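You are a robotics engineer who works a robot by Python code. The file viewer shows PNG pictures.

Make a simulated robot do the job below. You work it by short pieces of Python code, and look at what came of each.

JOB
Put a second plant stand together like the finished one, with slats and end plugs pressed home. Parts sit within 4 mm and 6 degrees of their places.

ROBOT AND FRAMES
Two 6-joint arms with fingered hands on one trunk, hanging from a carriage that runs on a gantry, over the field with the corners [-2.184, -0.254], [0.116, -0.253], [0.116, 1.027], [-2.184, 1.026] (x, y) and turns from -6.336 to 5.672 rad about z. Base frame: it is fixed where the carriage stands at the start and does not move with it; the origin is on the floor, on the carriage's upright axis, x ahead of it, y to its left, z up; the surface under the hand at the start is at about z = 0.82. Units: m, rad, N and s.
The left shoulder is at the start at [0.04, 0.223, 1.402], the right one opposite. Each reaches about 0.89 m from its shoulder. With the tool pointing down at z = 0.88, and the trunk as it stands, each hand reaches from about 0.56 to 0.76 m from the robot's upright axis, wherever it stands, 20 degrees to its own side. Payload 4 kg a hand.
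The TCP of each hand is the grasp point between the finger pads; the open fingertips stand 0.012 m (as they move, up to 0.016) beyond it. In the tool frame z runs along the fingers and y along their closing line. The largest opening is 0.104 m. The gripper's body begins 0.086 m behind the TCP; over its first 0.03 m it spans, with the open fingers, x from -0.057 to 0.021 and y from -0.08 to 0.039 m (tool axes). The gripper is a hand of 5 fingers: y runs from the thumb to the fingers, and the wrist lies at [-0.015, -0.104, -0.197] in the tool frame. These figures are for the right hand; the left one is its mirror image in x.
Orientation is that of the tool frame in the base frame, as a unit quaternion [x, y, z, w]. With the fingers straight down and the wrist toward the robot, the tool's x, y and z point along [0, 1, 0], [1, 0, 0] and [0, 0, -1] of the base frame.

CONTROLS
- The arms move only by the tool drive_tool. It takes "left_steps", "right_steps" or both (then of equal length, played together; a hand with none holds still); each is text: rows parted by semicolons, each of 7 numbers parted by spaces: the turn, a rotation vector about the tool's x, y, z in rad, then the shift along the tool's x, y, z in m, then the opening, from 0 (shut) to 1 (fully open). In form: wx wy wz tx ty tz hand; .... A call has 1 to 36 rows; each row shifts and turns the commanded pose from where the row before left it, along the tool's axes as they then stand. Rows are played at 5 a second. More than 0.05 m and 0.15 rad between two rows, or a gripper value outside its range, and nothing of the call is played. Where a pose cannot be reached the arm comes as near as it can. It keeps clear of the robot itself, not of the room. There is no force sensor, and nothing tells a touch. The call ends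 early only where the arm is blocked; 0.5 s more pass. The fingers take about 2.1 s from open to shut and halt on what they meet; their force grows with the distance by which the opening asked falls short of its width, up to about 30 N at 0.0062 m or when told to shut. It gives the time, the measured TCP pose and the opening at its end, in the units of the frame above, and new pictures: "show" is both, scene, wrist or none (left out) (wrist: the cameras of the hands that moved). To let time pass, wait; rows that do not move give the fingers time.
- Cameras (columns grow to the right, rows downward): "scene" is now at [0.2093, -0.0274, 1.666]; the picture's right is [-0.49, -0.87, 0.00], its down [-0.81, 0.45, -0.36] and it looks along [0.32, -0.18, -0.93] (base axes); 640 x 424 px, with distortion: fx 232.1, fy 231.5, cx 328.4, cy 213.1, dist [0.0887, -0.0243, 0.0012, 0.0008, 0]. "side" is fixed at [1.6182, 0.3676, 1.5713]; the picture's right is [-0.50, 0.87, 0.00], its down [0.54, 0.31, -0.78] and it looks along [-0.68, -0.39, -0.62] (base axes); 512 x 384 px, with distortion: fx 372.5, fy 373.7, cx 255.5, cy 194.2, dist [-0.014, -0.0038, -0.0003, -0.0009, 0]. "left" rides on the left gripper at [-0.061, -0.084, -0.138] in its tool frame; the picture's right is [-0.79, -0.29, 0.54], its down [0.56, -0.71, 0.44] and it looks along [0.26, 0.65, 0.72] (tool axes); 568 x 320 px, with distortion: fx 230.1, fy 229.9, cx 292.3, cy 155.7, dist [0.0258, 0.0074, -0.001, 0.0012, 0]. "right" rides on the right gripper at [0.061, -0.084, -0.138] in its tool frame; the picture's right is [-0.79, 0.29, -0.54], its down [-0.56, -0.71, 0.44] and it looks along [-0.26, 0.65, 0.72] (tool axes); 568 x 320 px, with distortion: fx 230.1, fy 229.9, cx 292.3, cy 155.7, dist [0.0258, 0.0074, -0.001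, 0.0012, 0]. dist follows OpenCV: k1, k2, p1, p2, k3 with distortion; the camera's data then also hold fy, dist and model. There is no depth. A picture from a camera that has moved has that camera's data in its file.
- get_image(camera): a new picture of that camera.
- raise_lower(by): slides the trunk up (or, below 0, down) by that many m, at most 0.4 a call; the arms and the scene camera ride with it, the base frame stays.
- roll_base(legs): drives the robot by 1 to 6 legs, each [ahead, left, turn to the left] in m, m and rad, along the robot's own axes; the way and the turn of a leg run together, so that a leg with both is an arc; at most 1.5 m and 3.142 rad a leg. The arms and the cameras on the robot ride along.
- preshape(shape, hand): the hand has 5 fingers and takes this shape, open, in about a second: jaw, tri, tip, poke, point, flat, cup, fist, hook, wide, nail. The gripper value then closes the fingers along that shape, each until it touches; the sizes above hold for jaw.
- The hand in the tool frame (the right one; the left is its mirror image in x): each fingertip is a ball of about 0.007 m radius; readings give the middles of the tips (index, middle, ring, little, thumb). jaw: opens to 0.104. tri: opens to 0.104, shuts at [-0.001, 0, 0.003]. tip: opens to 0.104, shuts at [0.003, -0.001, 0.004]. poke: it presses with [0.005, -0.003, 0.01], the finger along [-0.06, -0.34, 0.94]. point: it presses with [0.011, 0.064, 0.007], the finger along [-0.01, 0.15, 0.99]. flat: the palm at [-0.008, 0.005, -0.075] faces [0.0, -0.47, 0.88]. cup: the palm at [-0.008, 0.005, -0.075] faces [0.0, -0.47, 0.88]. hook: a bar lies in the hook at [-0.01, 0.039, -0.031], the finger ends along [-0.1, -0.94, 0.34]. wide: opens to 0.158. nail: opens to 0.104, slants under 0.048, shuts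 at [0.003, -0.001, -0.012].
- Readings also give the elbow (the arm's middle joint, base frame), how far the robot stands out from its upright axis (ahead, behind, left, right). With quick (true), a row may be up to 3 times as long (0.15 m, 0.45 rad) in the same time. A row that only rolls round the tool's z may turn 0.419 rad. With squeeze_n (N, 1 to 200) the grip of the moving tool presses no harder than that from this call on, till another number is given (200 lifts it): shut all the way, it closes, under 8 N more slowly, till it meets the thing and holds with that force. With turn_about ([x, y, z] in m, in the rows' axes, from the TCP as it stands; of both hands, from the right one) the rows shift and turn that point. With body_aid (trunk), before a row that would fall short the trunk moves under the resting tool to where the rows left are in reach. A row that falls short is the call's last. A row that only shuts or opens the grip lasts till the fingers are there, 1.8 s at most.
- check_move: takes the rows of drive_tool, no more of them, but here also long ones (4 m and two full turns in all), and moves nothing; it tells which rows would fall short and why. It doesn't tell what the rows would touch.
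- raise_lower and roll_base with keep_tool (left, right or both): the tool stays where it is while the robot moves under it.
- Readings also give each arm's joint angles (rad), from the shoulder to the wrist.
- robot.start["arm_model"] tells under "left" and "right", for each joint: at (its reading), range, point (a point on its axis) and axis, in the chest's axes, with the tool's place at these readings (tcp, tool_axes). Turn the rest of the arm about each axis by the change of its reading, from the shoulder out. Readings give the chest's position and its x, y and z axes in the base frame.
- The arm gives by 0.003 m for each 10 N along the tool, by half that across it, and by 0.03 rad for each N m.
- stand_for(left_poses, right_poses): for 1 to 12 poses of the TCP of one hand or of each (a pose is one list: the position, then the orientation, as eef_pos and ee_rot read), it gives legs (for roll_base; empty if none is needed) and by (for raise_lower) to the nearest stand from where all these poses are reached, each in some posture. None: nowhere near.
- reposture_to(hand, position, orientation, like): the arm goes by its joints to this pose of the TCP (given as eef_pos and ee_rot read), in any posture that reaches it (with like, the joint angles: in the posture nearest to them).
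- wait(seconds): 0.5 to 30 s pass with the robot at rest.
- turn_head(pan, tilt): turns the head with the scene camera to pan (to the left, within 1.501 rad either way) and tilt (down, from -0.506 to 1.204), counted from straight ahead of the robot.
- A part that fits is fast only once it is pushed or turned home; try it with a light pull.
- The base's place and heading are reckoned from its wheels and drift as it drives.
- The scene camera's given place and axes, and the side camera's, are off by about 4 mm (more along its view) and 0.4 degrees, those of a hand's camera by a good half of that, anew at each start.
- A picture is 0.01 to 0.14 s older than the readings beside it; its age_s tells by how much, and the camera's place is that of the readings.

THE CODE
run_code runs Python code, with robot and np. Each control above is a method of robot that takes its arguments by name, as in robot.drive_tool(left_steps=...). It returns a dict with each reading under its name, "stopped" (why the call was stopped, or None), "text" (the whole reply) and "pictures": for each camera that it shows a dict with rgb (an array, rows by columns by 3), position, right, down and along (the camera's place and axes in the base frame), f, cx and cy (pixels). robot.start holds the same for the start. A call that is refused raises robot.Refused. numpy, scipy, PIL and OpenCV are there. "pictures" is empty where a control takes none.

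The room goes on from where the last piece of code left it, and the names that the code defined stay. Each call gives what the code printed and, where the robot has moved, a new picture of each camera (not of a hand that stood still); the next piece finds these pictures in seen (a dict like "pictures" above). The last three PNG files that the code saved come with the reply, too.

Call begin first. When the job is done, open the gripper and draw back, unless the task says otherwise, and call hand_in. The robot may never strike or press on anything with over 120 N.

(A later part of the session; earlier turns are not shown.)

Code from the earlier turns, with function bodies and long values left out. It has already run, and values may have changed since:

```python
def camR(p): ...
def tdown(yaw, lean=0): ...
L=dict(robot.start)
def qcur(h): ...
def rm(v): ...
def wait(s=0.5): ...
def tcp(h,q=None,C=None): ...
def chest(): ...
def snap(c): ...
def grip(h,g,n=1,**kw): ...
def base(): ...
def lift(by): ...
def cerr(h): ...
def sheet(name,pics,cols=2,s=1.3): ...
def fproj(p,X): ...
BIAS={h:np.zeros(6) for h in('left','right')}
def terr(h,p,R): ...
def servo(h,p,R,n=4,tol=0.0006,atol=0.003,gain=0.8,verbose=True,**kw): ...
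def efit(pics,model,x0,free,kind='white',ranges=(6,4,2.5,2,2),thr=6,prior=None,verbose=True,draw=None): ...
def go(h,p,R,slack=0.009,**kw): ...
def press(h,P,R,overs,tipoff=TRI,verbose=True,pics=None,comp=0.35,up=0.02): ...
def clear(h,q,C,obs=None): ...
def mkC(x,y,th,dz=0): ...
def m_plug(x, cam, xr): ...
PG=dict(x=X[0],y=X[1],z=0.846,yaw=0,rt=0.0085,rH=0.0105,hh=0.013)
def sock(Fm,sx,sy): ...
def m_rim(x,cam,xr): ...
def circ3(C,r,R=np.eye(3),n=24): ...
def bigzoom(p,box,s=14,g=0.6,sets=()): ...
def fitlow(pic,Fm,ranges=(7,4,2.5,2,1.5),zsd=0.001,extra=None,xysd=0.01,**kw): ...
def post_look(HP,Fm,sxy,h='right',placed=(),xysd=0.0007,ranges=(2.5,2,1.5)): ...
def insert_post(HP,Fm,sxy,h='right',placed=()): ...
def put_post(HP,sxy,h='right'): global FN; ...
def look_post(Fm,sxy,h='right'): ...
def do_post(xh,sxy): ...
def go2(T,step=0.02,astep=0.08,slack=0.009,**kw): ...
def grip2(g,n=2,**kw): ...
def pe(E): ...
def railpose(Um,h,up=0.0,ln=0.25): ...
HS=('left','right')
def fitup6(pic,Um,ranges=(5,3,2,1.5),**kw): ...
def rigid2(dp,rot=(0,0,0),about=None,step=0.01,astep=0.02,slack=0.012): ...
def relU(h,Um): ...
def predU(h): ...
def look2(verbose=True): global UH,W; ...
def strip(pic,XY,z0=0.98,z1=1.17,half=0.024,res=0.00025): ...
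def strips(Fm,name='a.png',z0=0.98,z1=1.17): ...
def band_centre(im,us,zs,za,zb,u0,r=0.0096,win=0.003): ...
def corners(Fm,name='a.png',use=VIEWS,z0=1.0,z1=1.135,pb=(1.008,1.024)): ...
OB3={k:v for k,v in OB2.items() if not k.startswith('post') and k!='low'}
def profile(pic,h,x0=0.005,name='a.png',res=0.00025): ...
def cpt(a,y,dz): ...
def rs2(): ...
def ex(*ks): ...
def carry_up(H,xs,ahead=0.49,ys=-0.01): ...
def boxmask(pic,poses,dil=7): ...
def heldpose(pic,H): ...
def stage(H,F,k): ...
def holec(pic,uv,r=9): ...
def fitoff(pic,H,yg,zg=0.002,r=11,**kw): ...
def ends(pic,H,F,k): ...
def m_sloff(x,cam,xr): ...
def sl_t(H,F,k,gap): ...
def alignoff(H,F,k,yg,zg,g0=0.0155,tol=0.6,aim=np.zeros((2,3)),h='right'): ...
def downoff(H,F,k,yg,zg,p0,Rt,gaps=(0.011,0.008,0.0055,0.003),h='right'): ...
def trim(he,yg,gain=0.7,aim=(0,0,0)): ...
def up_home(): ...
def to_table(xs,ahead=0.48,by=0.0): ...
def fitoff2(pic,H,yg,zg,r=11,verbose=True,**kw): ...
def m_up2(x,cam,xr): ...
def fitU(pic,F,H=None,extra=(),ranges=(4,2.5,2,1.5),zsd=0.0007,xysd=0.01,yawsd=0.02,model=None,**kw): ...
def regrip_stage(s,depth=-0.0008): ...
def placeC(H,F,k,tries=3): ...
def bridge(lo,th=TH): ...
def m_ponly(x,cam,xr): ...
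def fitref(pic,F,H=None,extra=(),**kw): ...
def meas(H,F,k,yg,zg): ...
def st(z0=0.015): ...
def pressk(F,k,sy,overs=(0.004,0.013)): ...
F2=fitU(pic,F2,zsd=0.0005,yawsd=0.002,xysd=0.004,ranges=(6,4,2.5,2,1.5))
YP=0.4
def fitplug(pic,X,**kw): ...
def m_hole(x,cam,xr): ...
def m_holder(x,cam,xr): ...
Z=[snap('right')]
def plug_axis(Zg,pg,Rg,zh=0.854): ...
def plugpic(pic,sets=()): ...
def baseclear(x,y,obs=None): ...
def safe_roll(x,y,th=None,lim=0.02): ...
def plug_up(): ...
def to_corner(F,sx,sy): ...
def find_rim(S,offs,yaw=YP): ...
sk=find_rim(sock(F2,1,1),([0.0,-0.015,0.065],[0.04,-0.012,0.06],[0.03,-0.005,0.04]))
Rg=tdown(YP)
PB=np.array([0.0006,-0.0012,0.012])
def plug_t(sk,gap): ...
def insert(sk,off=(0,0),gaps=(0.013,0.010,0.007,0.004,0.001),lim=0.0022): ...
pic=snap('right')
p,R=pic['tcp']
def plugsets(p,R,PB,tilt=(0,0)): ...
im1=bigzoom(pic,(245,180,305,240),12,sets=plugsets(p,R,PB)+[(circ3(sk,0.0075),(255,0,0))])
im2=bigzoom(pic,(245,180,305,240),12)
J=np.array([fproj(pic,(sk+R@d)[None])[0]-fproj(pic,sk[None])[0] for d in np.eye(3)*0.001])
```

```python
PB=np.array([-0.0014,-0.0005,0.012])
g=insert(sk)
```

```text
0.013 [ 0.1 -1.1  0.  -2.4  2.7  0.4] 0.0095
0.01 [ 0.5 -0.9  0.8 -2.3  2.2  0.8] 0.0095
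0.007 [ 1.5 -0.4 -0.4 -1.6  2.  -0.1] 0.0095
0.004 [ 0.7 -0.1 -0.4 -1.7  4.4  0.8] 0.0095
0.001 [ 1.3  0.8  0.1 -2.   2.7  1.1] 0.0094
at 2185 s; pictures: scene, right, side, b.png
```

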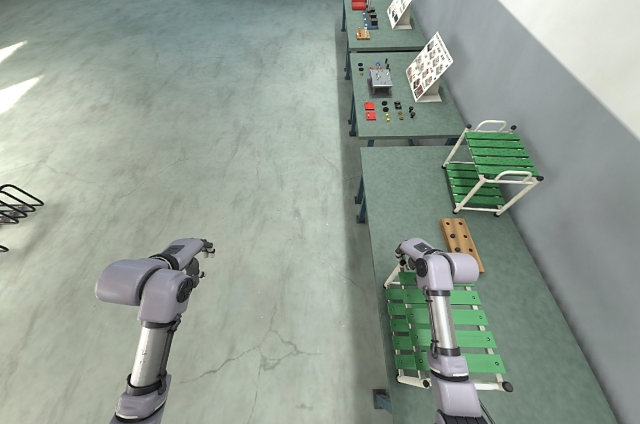

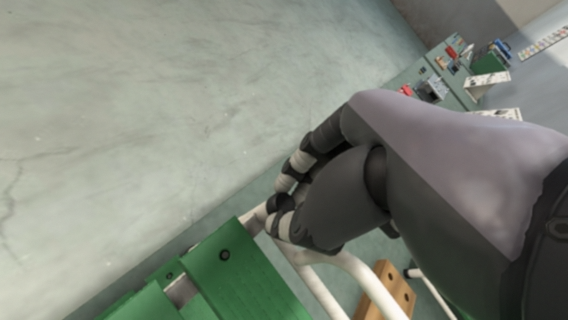

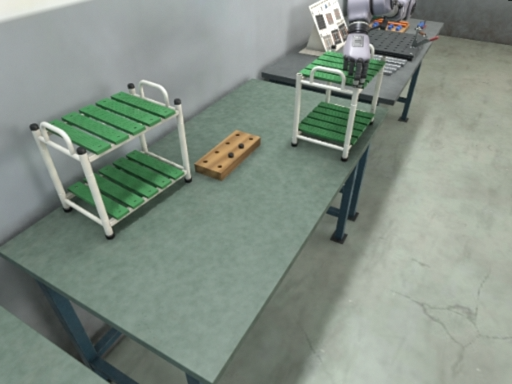

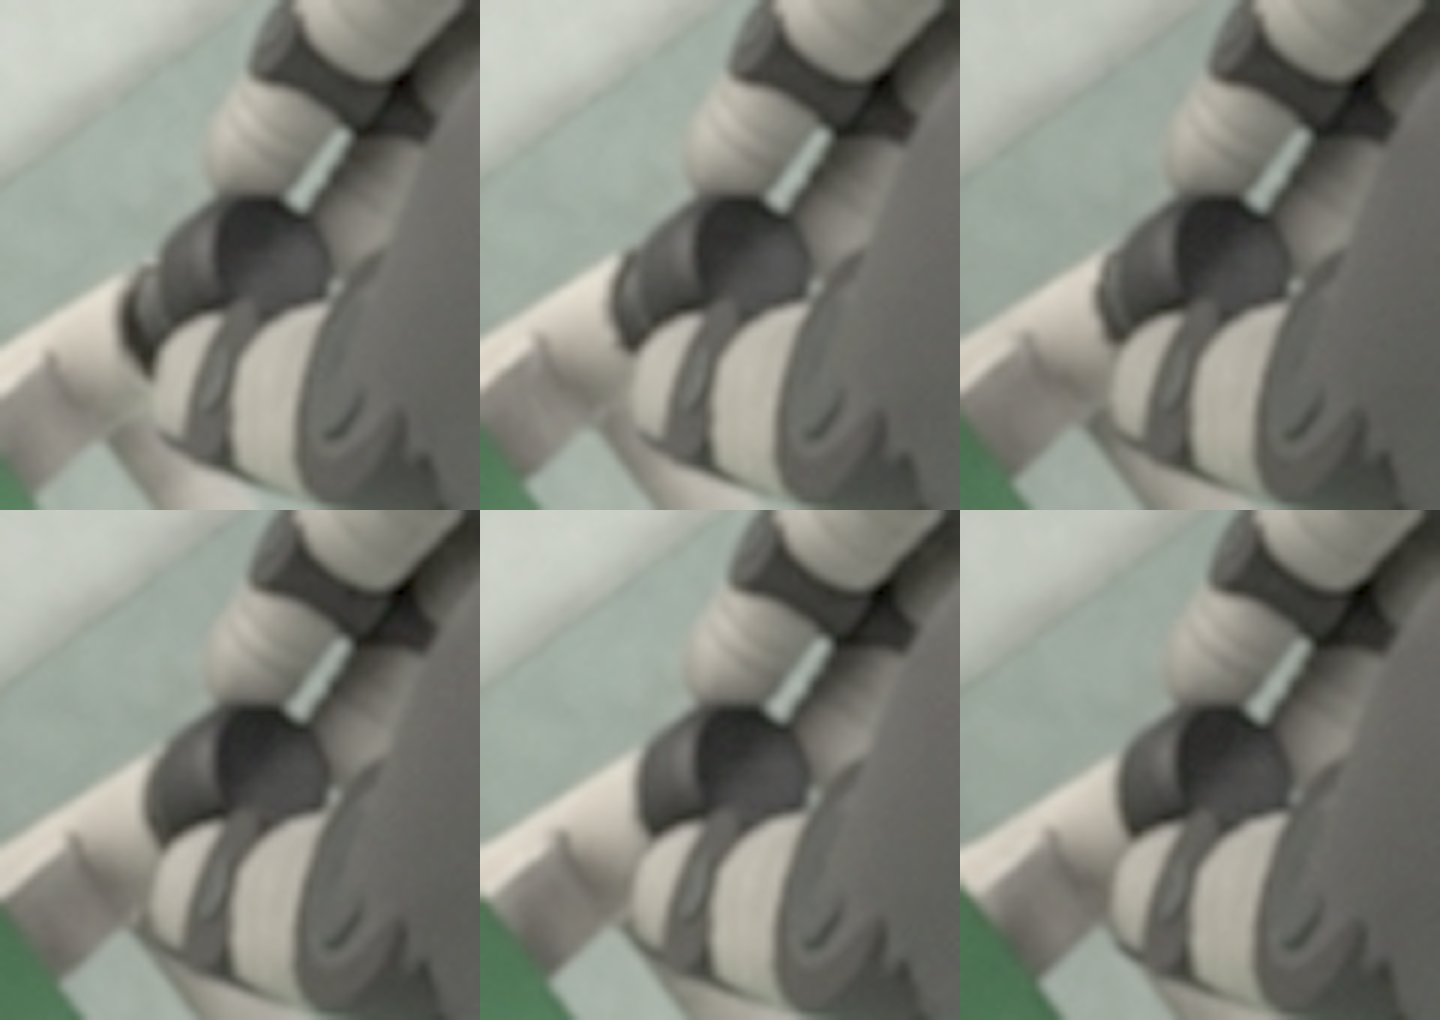

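```python
def seat_and_press(sk,yaw=YP):
    go('right',plug_t(sk,-0.0008),Rg,step=0.0015);wait(0.5);print('seat',(terr('right',plug_t(sk,0),Rg)*1000).round(1))
    grip('right',0.28,2,squeeze_n=200)
    go('right',plug_t(sk,0.03),Rg,step=0.006);wait(0.5)
    return press_plug(sk,yaw)
def press_plug(sk,yaw=YP):
    pic=snap('right');r=efit([pic],m_plug,dict(PG,x=sk[0],y=sk[1],z=sk[2]+0.0117),['x','y'],ranges=(4,3,2))
    grip('right',0,3,squeeze_n=200);Q=[pic]
    press('right',sk+[0,0,0.0117],tdown(yaw),[0.003,0.008,0.013],tipoff=np.array([0,0.0008,0.0103]),pics=Q,up=0.03)
    print(L['right_opening'],L['right_fingertips']);wait(0.5);Q.append(snap('right'))
    sheet('b.png',[bigzoom(p,(225,160,320,255),5) for p in Q],3,1)
seat_and_press(sk)
```

```text
seat [ 1.9 -0.1  0.8 -2.7  0.9 -0. ]
{'x': 0.4774, 'y': 0.0879} n 17 mad 0.08
 over 3 pos [ 0.7 -0.1  2.2  2.7 -4.4  0.5] tips z [0.0046, 0.0015, -0.0655, -0.0698, 0.0021]
 over 8 pos [ 0.5 -0.2  1.9  2.  -9.6  1. ] tips z [0.0038, 0.0015, -0.063, -0.0671, 0.0022]
 over 13 pos [  0.7   0.6   1.3   4.4 -12.5   0.1] tips z [0.0038, 0.0033, -0.063, -0.0671, 0.0022]
0.0 [[0.0058, 0.0057, 0.0047], [-0.0098, -0.0001, 0.0033], [-0.0262, -0.0061, -0.0607], [-0.0423, -0.0089, -0.0676], [-0.0001, -0.0013, 0.0017]]
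at 2203 s; pictures: scene, right, side, b.png
```

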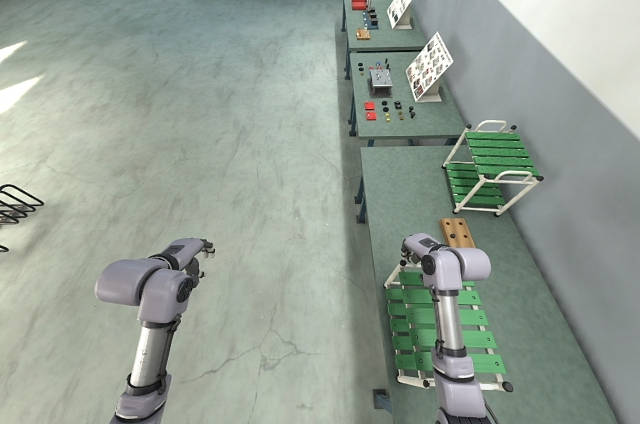

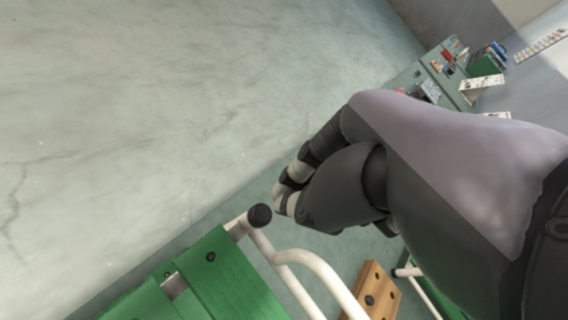

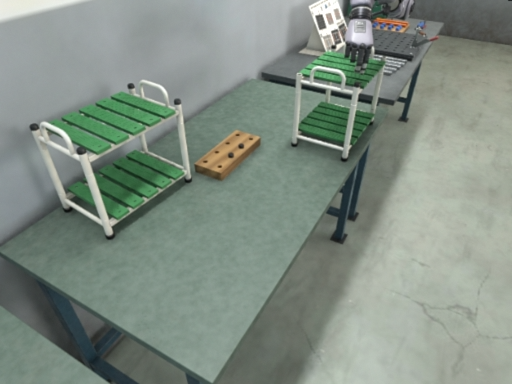

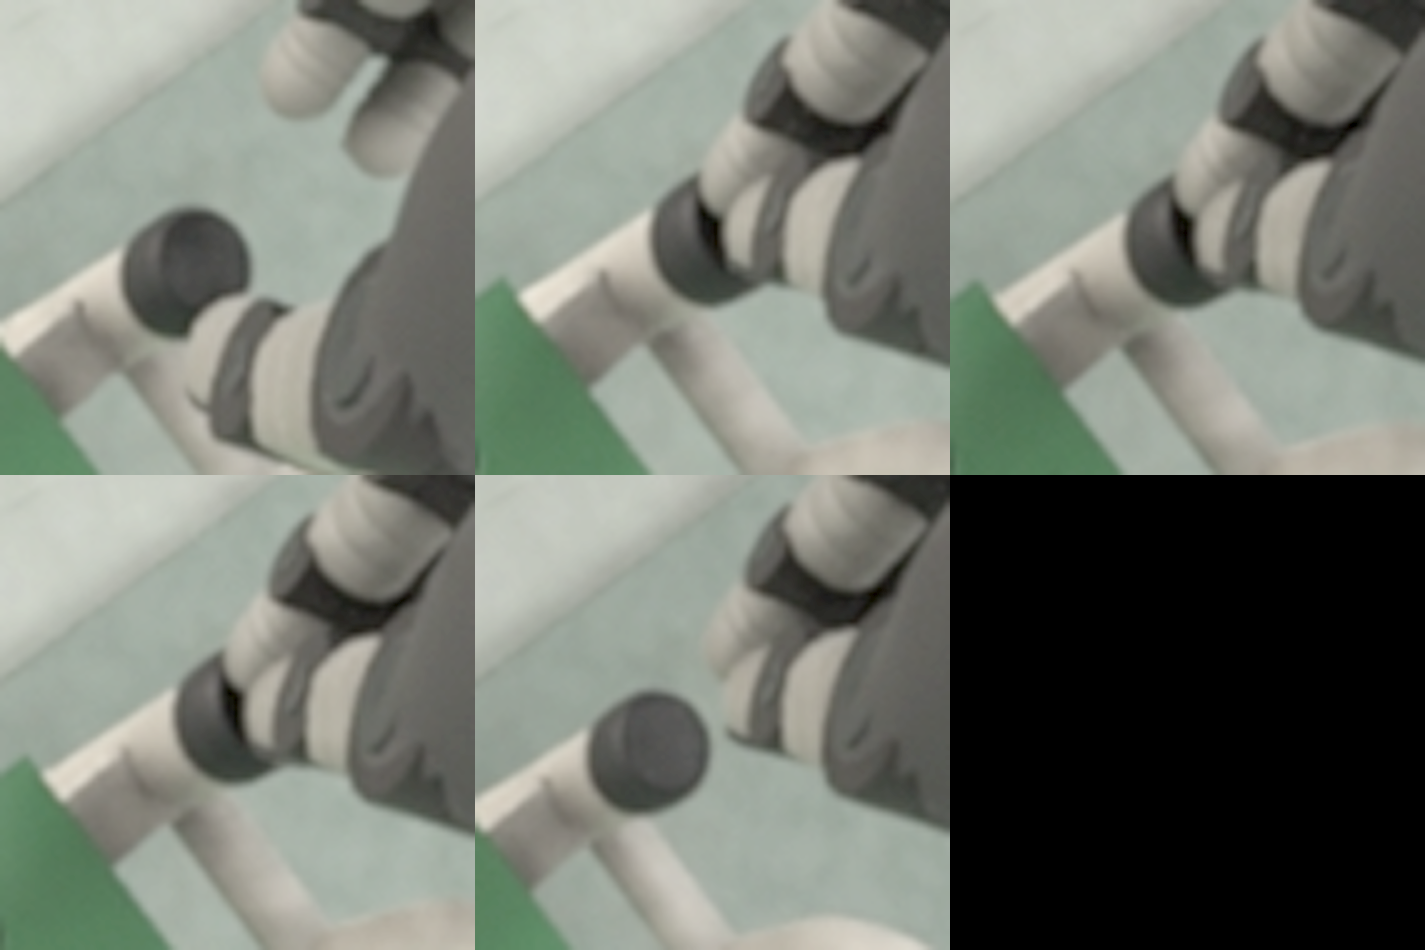

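```python
def to_holder(xp):
    p=tcp('right')[0];go('right',[p[0],p[1],1.187],tdown(YP),step=0.015);BIAS['right'][:]=0
    t=cpt(0.50,-0.235,0);go('right',[t[0],t[1],1.187],tdown(YP),step=0.02);grip('right',0.32,2)
    b=base();safe_roll(b[0],-0.04);safe_roll(min(xp-0.5,0.105),-0.04,0.0)
    go('right',[min(xp,0.64),-0.262,1.187],tdown(YP),step=0.025)
    C=mkC(*base(),1.44-1.4026);c=min(clear(h,qcur(h),C,OB3) for h in HS);print(c);assert c[0]>0.025
    lift(1.44-chest()[0][2]);rs2()
def pick_plug(xp):
    global Rg,Z
    Rg=tdown(YP);go('right',[xp,-0.27,0.92],Rg,step=0.025);wait(0.5)
    r=efit([snap('right')],m_plug,dict(PG,x=xp,y=-0.254,z=0.866),['x','y'],ranges=(8,5,3,2))
    go('right',[r['x'],r['y']-0.008,0.892],Rg,step=0.012);wait(0.5)
    r=efit([snap('right')],m_plug,r,['x','y'],ranges=(5,3,2));assert r['_n']>16 and r['_mad']<0.5
    pg=np.array([r['x'],r['y'],0])-Rg@[-0.0005,-0.0008,0]
    servo('right',pg+[0,0,0.876],Rg,n=3,gain=0.6,tol=0.0008,atol=0.006,step=0.005,verbose=False)
    for z in(0.868,0.865,0.863):
        go('right',pg+[0,0,z],Rg,step=0.002);wait(0.5);e=terr('right',pg+[0,0,z],Rg);print(z,(e*1000).round(1),tcp('right')[0][2].round(4))
        if e[2]>0.002: break
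    zc=tcp('right')[0][2];assert zc<0.869
    pic=snap('right');r=efit([pic],m_plug,r,['x','y'],ranges=(4,3,2));p,R=tcp('right');print('in hand',(R.T@(np.array([r['x'],r['y'],r['z']])-p)*1000).round(1))
    go('right',pg+[0,0,zc-0.001],Rg,step=0.002);wait(0.5)
    grip('right',0,3,squeeze_n=8);wait(0.5);print(L['right_opening'],L['right_fingertips'],cerr('right'));Z=[pic,snap('right')]
    for z in(0.874,0.886):
        go('right',pg+[0,0,z],Rg,step=0.002);wait(0.5);Z.append(snap('right'));print(L['right_opening'],cerr('right'))
    sheet('b.png',[bigzoom(p,(250,160,320,245),6) for p in Z],4,1)
    return pg
to_holder(0.632);pg=pick_plug(0.632)
```

```text
roll clear (0.069, 'hnear')
base [-0.0392 -0.0508 -0.0017] [-0.039, -0.052, -0.004]
roll clear (0.143, 'stand')
base [ 0.1078 -0.041  -0.0037] [0.1089, -0.0445, -0.001]
(0.059, 'stand')
chest [0.1078, -0.0411, 1.4408]
{'x': 0.63, 'y': -0.253} n 30 mad 0.21
{'x': 0.6292, 'y': -0.2535} n 28 mad 0.19
0.868 [ 1.  -0.3 -0.4  0.1  4.3  0.2] 0.8676
0.865 [ 0.4 -1.6  0.5  2.1  3.1 -0.5] 0.8655
0.863 [ 1.3 -1.   3.   1.7  6.7 -1.4] 0.866
{'x': 0.6309, 'y': -0.2524} n 15 mad 0.18
in hand [1.2 0.3 0. ]
0.0131 [[0.0075, 0.0143, 0.0039], [-0.0094, 0.0112, 0.0039], [-0.026, -0.0067, -0.0586], [-0.0421, -0.0097, -0.0652], [-0.0008, -0.0161, 0.0027]] [ 1.7  1.2  1.3  2.6 -6.2 -1.3]
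0.0119 [-0.3  0.2 -1.9 -0.8 -1.   0.7]
0.0114 [-0.5  0.4 -0.7 -0.7  0.2  0.4]
at 2235 s; pictures: scene, right, left, side, b.png
```

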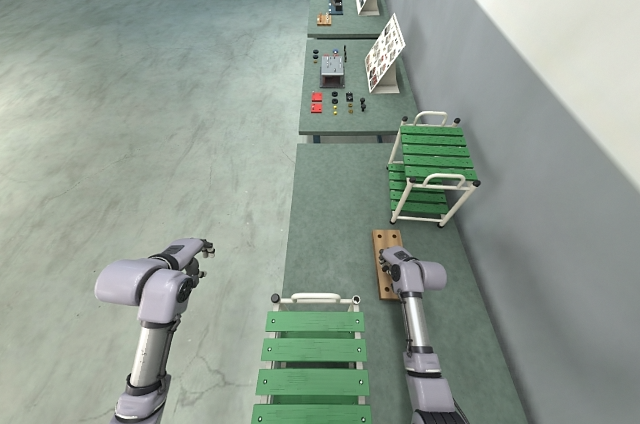

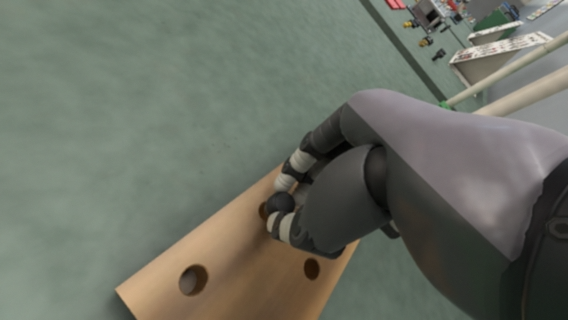

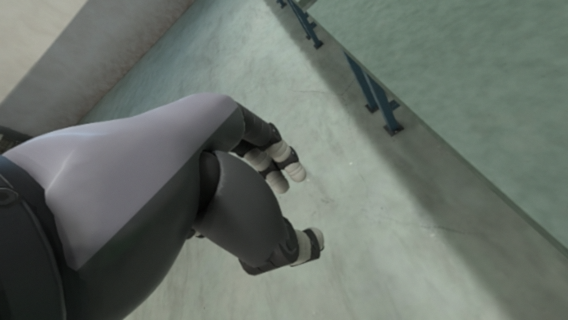

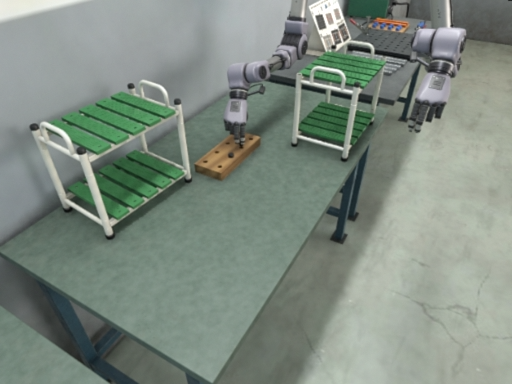

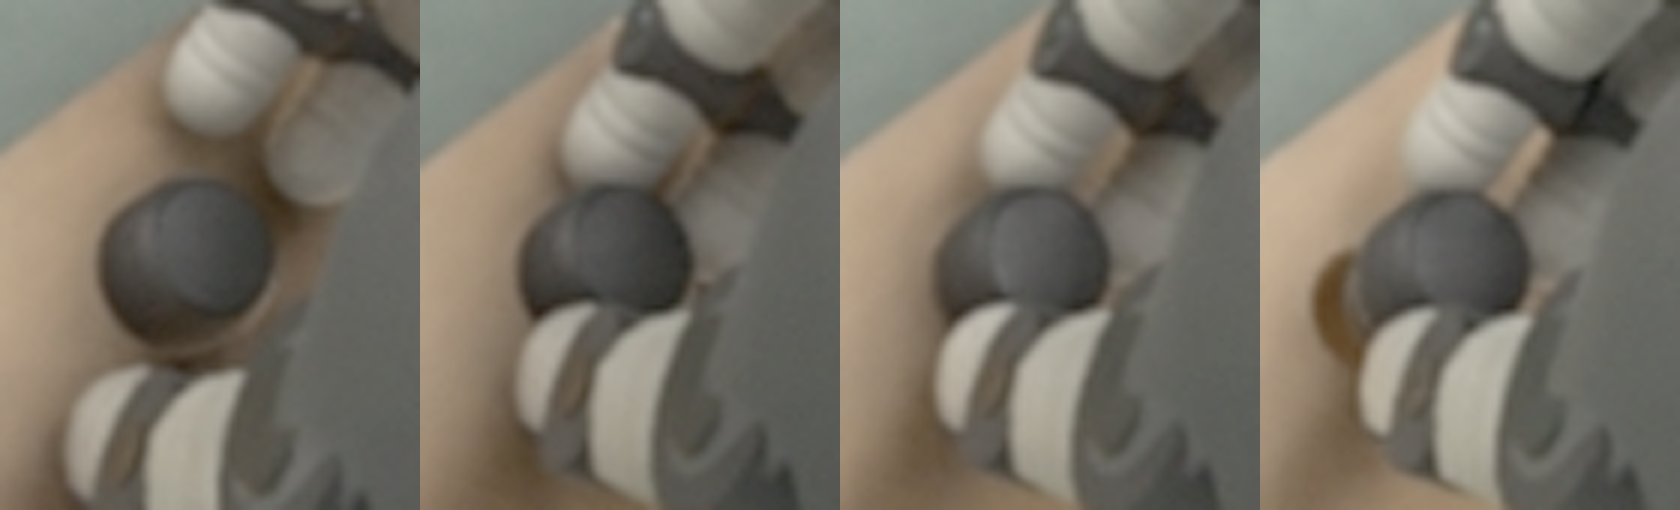

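```python
plug_up();to_corner(F2,1,-1)
sk=find_rim(sock(F2,1,-1),([0.0,-0.015,0.065],[0.04,-0.012,0.06],[0.03,-0.005,0.04]));sk[2]=1.0987
g=insert(sk)
```

```text
chest [0.1081, -0.0416, 1.6017]
0.0123
roll clear (0.161, 'stand')
base [-0.0452 -0.0399 -0.0076] [-0.0431, -0.0392, -0.007]
roll clear (0.077, 'hnear')
base [-0.0406  0.1431 -0.0023] [-0.0382, 0.1436, -0.0]
0.012
True [ 0.17  0.08  1.84  0.32 -1.4  -0.35] (0.064, 'hfar')
True [ 0.14  0.07  1.72  0.32 -1.26 -0.39] (0.023, 'hfar')
{'x': 0.4733, 'y': -0.1135} n 38 mad 0.21
{'x': 0.4735, 'y': -0.114} n 35 mad 0.16
{'x': 0.4731, 'y': -0.1133} n 38 mad 0.21
{'x': 0.4744, 'y': -0.1138, 'z': 1.0964} n 112 mad 0.29
{'x': 0.4733, 'y': -0.1136} n 109 mad 0.29
0.013 [-0.1  1.1  0.8  2.2 -2.7  2.9] 0.0123
0.01 [ 0.8 -0.1  2.3  0.9 -5.9  2.1] 0.0125
at 2255 s; pictures: scene, right, left, side, a.png, b.png
```

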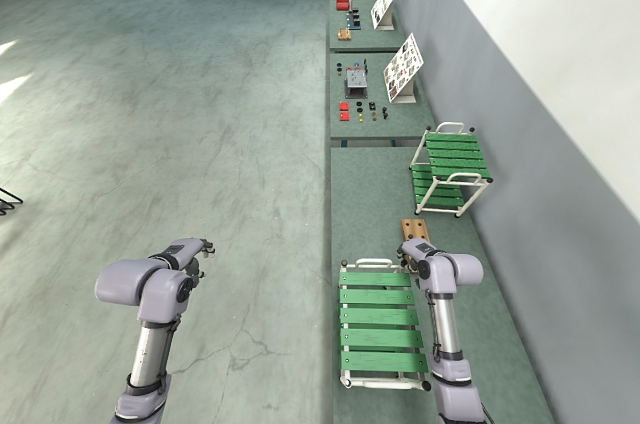

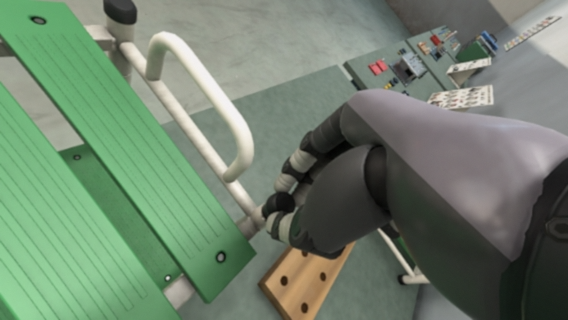

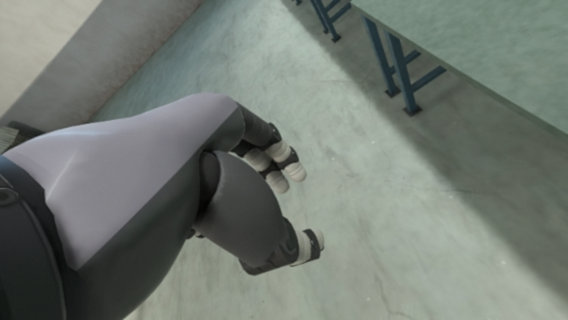

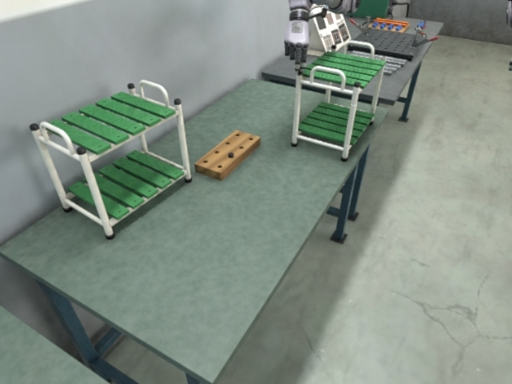

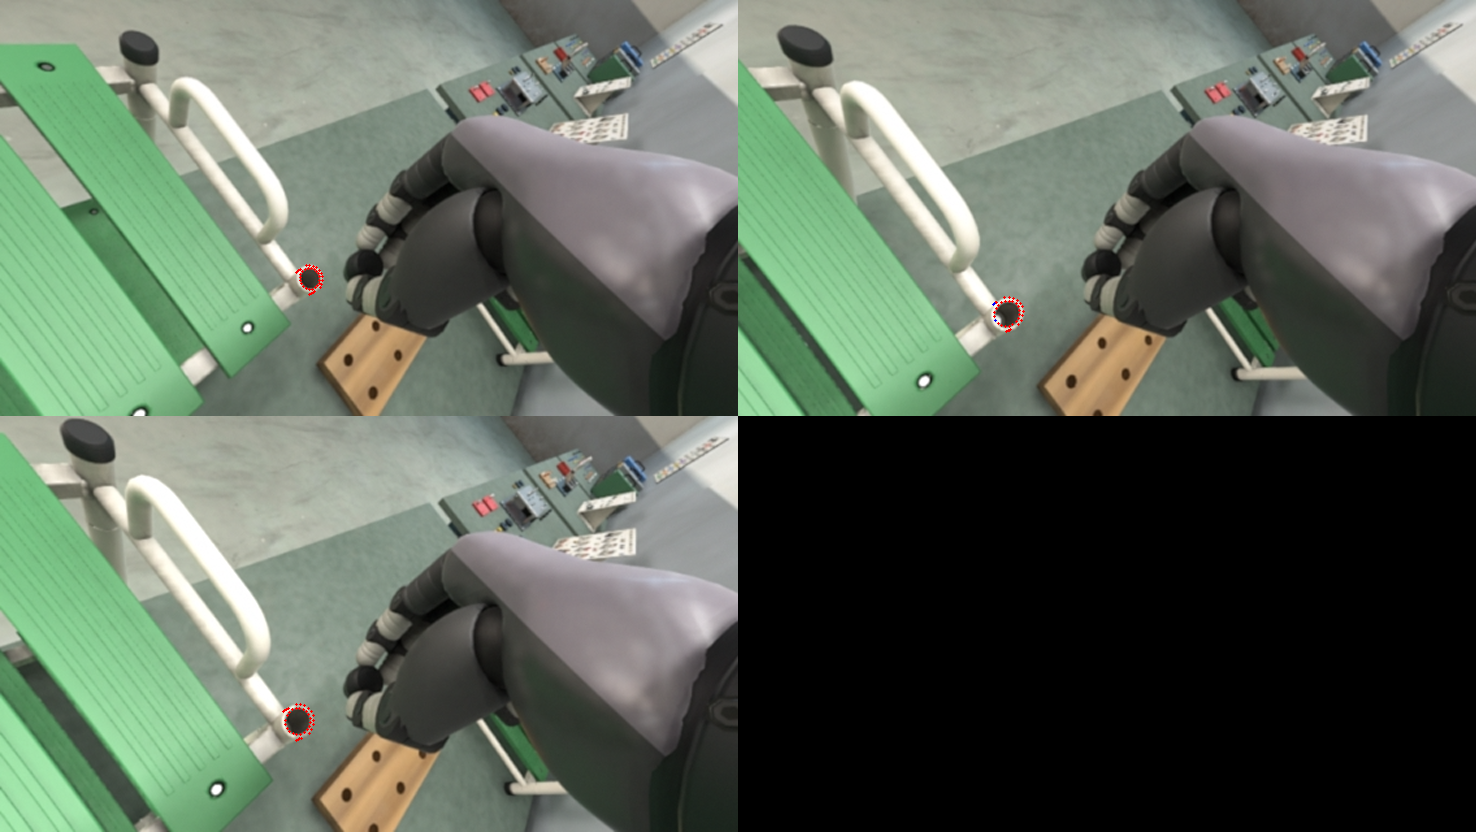

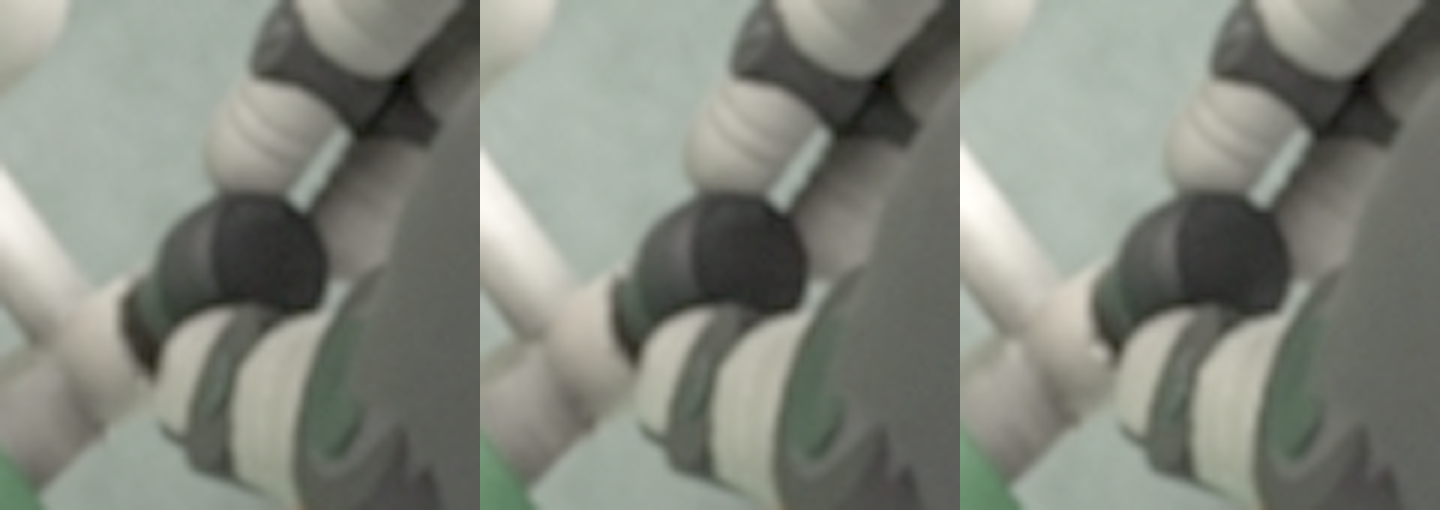

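```python
go('right',plug_t(sk,0.016),Rg,step=0.002)
g=insert(sk,off=(-0.0005,-0.0014))
```

```text
0.013 [-0.5  0.3 -1.2  1.8  6.8  2.4] 0.0122
0.01 [0.3 0.  0.5 1.4 4.5 2. ] 0.0122
0.007 [ 0.2 -1.9  0.4  0.1  2.9  3. ] 0.0122
0.004 [ 0.2 -0.2  0.9  2.2  4.7  1.8] 0.0122
0.001 [0.3 0.5 0.8 0.8 5.9 2. ] 0.0122
at 2266 s; pictures: scene, right, side, b.png
```

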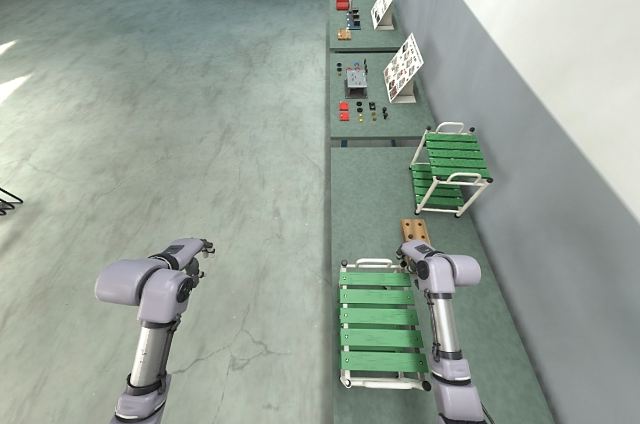

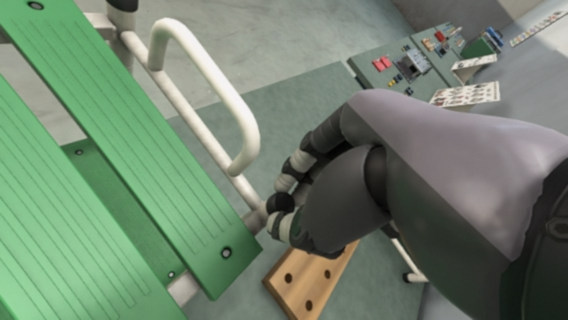

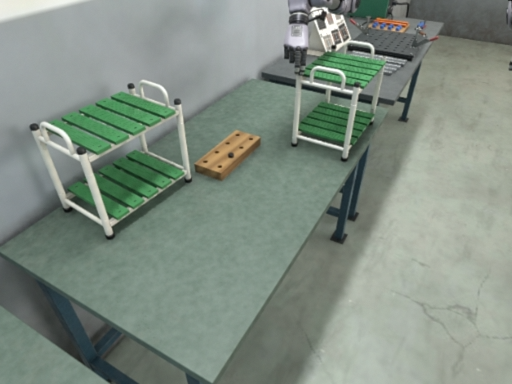

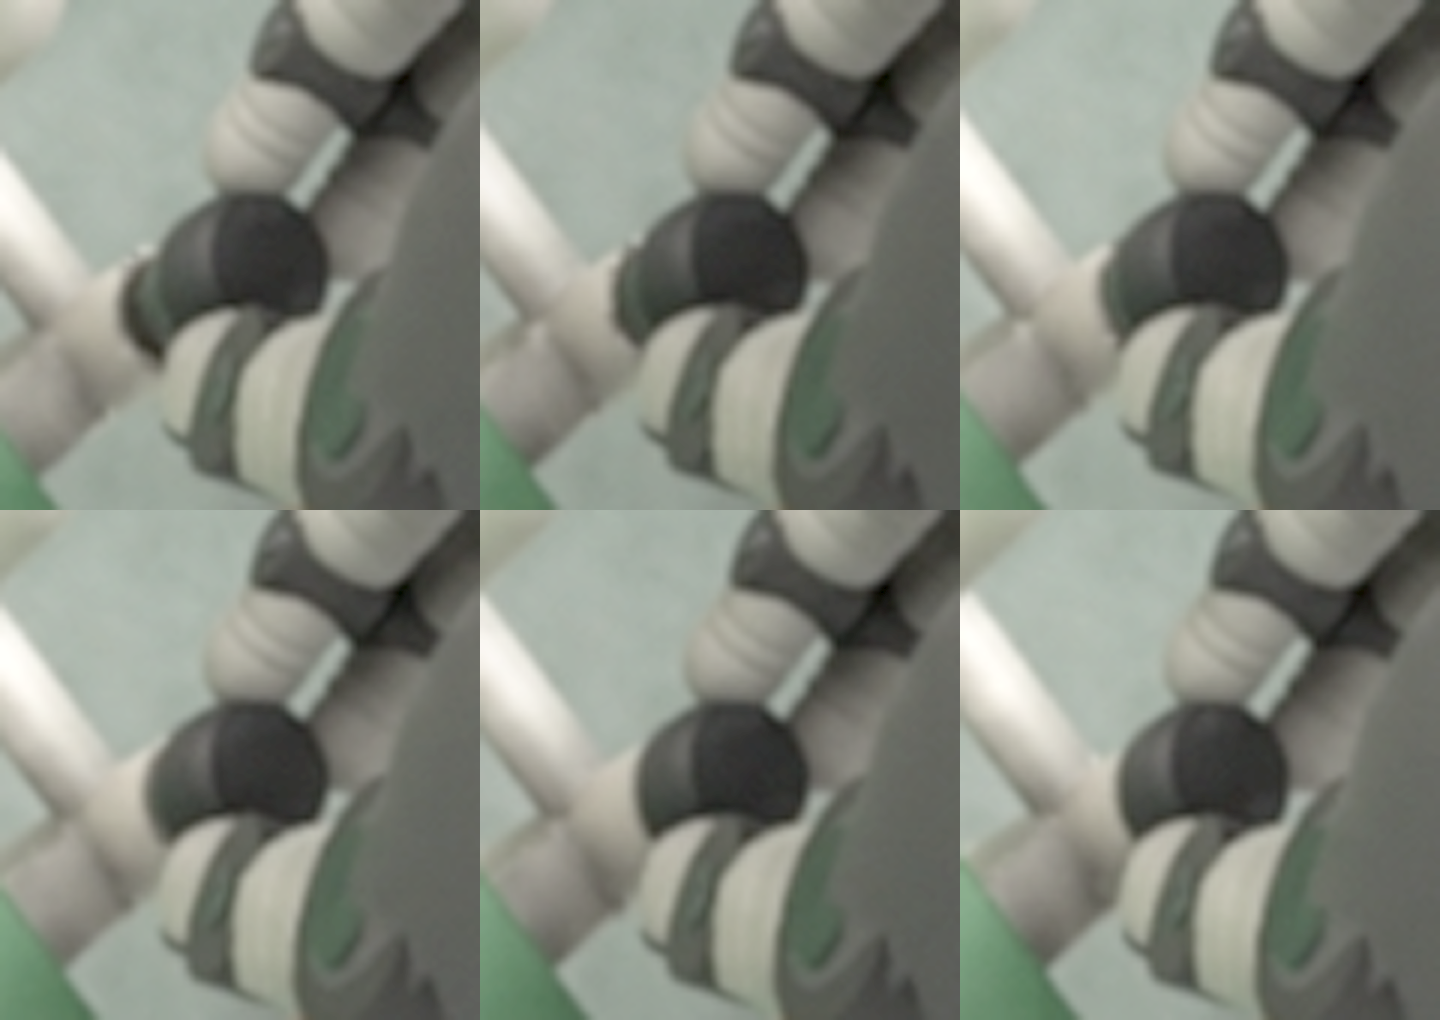

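```python
PB=PB-Rg.T@[-0.0005,-0.0014,0];print(PB)
seat_and_press(sk)
import shutil;shutil.copy('b.png','c.png')
to_holder(0.70);pg=pick_plug(0.70)
```

```text
[-0.0003  0.0005  0.012 ]
seat [0.2 0.9 1.2 1.9 3.6 3.3]
{'x': 0.4727, 'y': -0.1129} n 17 mad 0.09
 over 3 pos [-0.5  0.1  1.9  4.2  1.1  2.3] tips z [0.0034, 0.0032, -0.0655, -0.0696, 0.0008]
 over 8 pos [ 0.4  1.2  1.6  1.1 -9.   3.9] tips z [0.0035, 0.0032, -0.0655, -0.0704, 0.0007]
 over 13 pos [  0.3   1.1   0.8   0.9 -13.8   1.6] tips z [0.0046, 0.0018, -0.0651, -0.0701, 0.0004]
0.0 [[0.0061, 0.004, 0.0045], [-0.0094, -0.0016, 0.0018], [-0.0281, -0.0032, -0.0651], [-0.0429, -0.0067, -0.0701], [-0.0014, -0.0002, 0.0014]]
roll clear (0.07, 'hnear')
base [-0.0405 -0.043  -0.0032] [-0.0428, -0.0427, -0.004]
roll clear (0.142, 'stand')
base [ 0.11   -0.0392 -0.0053] [0.1074, -0.042, -0.007]
(0.059, 'stand')
chest [0.1096, -0.0407, 1.44]
{'x': 0.7004, 'y': -0.2532} n 30 mad 0.18
{'x': 0.7012, 'y': -0.253} n 29 mad 0.19
0.868 [ 1.  -0.1  0.   1.7 -3.  -0.3] 0.868
0.865 [-0.   1.2 -0.2  2.4  4.1  0.1] 0.8648
0.863 [1.  0.9 2.7 0.9 5.2 0.1] 0.8657
{'x': 0.7002, 'y': -0.2526} n 12 mad 0.14
in hand [-0.2 -2.8 -0.3]
0.0145 [[0.0065, 0.0093, 0.0042], [-0.0108, 0.0076, 0.0039], [-0.0266, -0.0068, -0.0565], [-0.0417, -0.0095, -0.0613], [0.0, -0.0226, 0.0021]] [ 2.5  1.4  0.7  4.2 -5.5  1.8]
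0.0068 [ 0.6  2.9  1.9  5.6 -3.5  0.7]
0.0 [ 1.   1.4  0.2  5.  -3.7  0.8]
at 2311 s; pictures: scene, right, left, side, c.png, b.png
```

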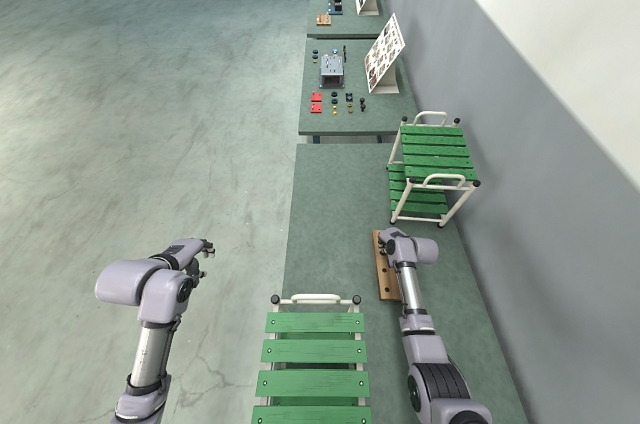

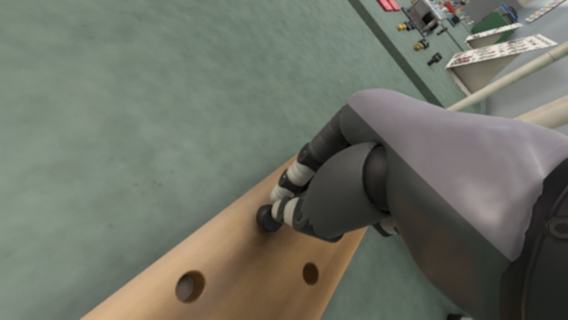

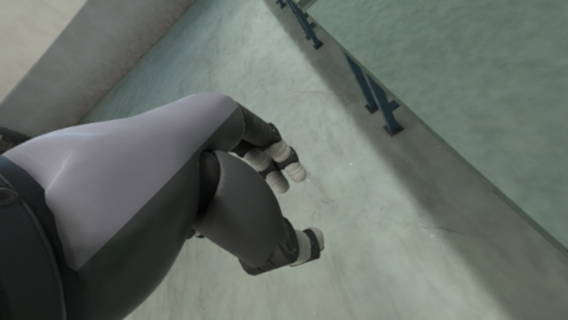

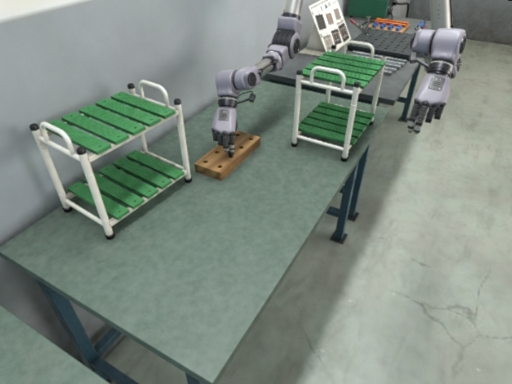

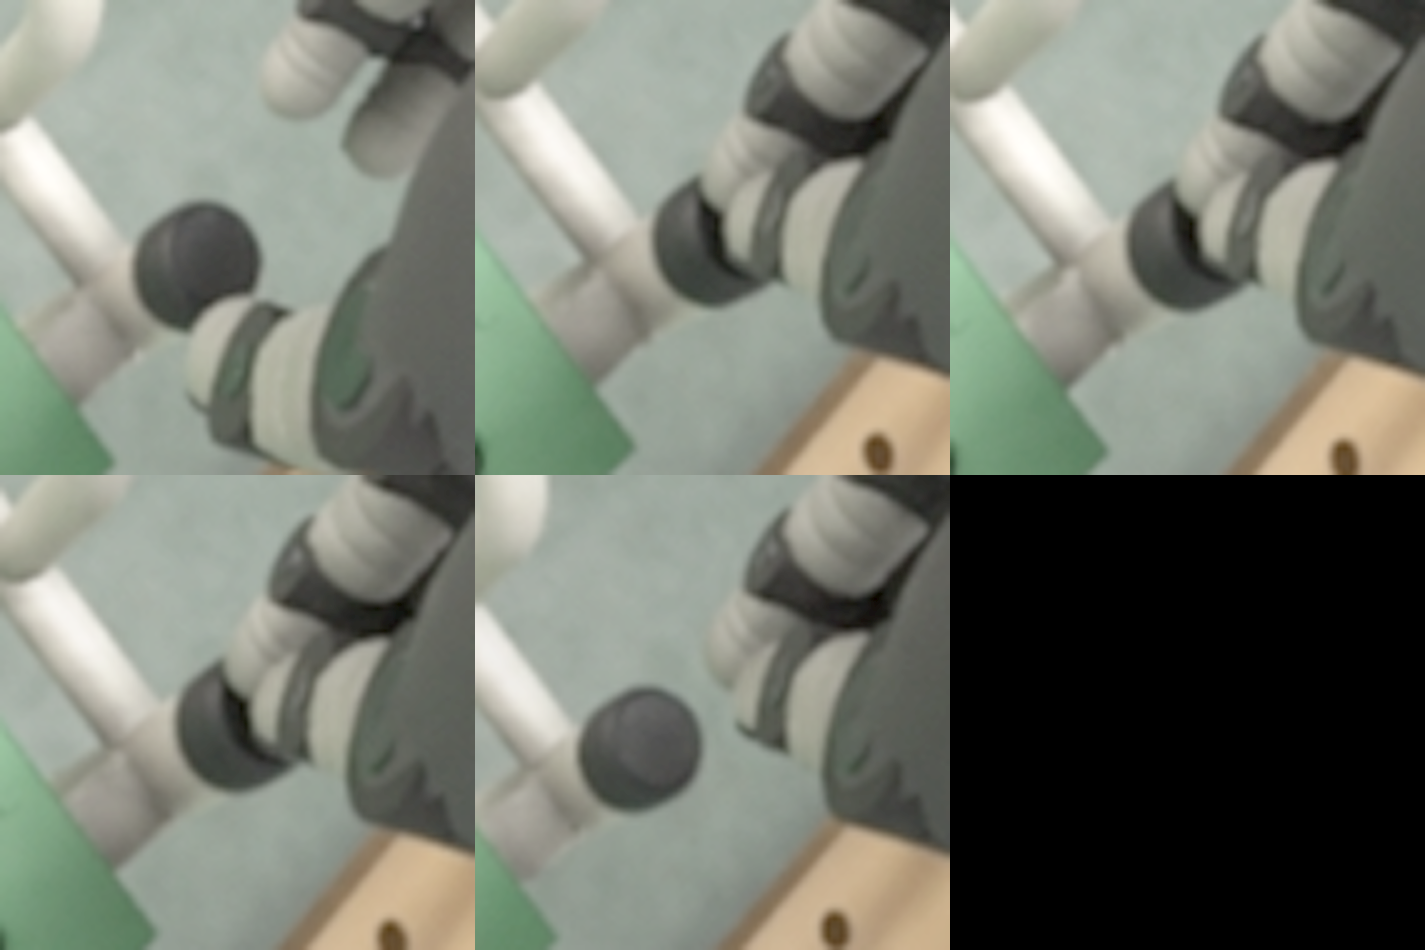

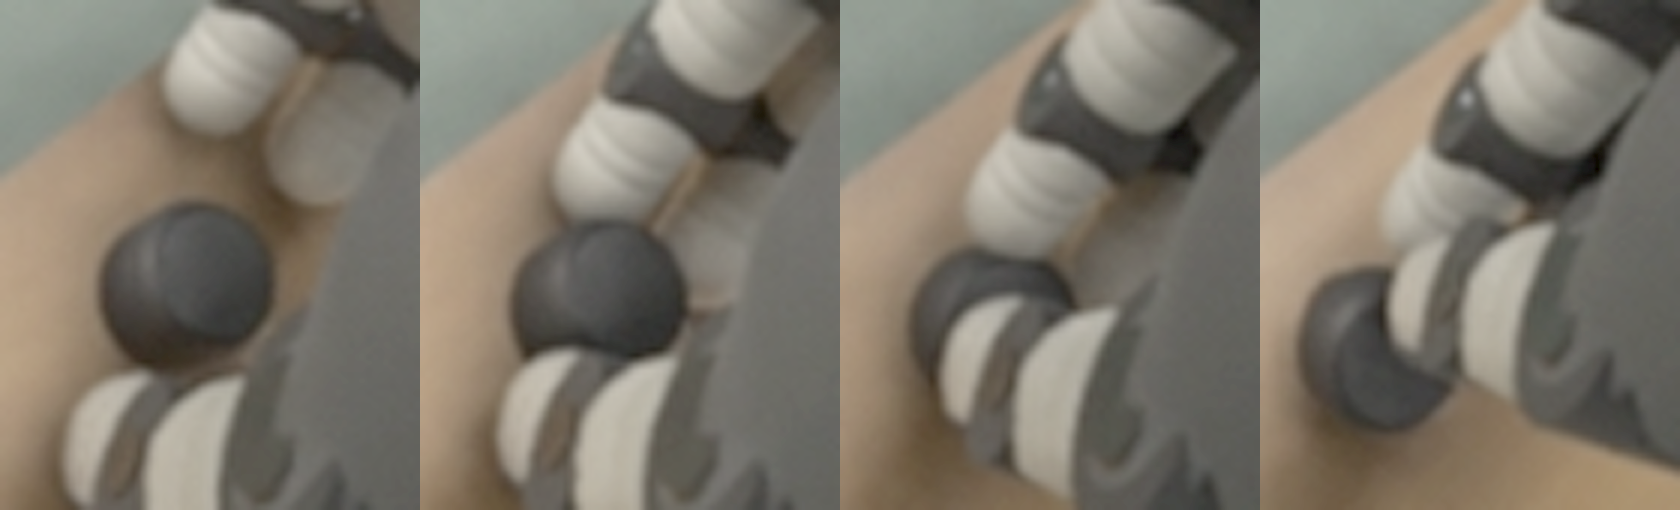

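```python
grip('right',0.32,3,squeeze_n=200);BIAS['right'][:]=0
go('right',[0.699,-0.262,0.892],Rg,step=0.008);wait(0.5)
r=efit([snap('right')],m_plug,dict(PG,x=0.7002,y=-0.2528,z=0.866),['x','y'],ranges=(5,3,2))
pg=np.array([r['x'],r['y'],0])-Rg@[0.0003,0.0002,0]
go('right',pg+[0,0,0.874],Rg,step=0.004)
for i in range(5):
    go('right',pg+[0,0,0.870],Rg,step=0.002);go('right',pg+[0,0,0.8645],Rg,step=0.0015);wait(0.5)
    pic=snap('right');r=efit([pic],m_plug,r,['x','y'],ranges=(4,3,2),verbose=False);p,R=tcp('right');d=R.T@(np.array([r['x'],r['y'],r['z']])-p);print('in hand',(d*1000).round(1),p[2].round(4),cerr('right'),r['_n'])
    e=d-[0.0004,0.0,0];e[2]=0
    if np.abs(e).max()<0.001 and p[2]<0.8665: break
    pg=pg+0.7*(Rg@e);pg[2]=0
grip('right',0,3,squeeze_n=8);wait(0.5);print(L['right_opening'],L['right_fingertips'],cerr('right'));Z=[pic,snap('right')]
if abs(L['right_fingertips'][4][1]+0.0165)<0.0025:
    for z in(0.874,0.886):
        go('right',pg+[0,0,z],Rg,step=0.002);wait(0.5);Z.append(snap('right'));print(L['right_opening'],cerr('right'))
sheet('b.png',[bigzoom(p,(250,160,320,245),6) for p in Z],4,1)
```

```text
{'x': 0.6986, 'y': -0.2564} n 25 mad 0.36
in hand [ 0.4 -0.3 -0.3] 0.8657 [0.3 2.  1.2 2.  1.  1.4] 15
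0.0148 [[0.0075, 0.0152, 0.004], [-0.0095, 0.0112, 0.0037], [-0.0279, -0.0058, -0.0646], [-0.0414, -0.0089, -0.0675], [-0.0002, -0.0145, 0.0017]] [ 0.7  1.2  1.2  3.  -3.3  0.8]
0.0147 [ 1.3  1.6 -0.2  1.3 -3.3  1.5]
0.0146 [-1.4 -0.3 -1.4  0.5 -0.8 -0.1]
at 2324 s; pictures: scene, right, side, b.png
```

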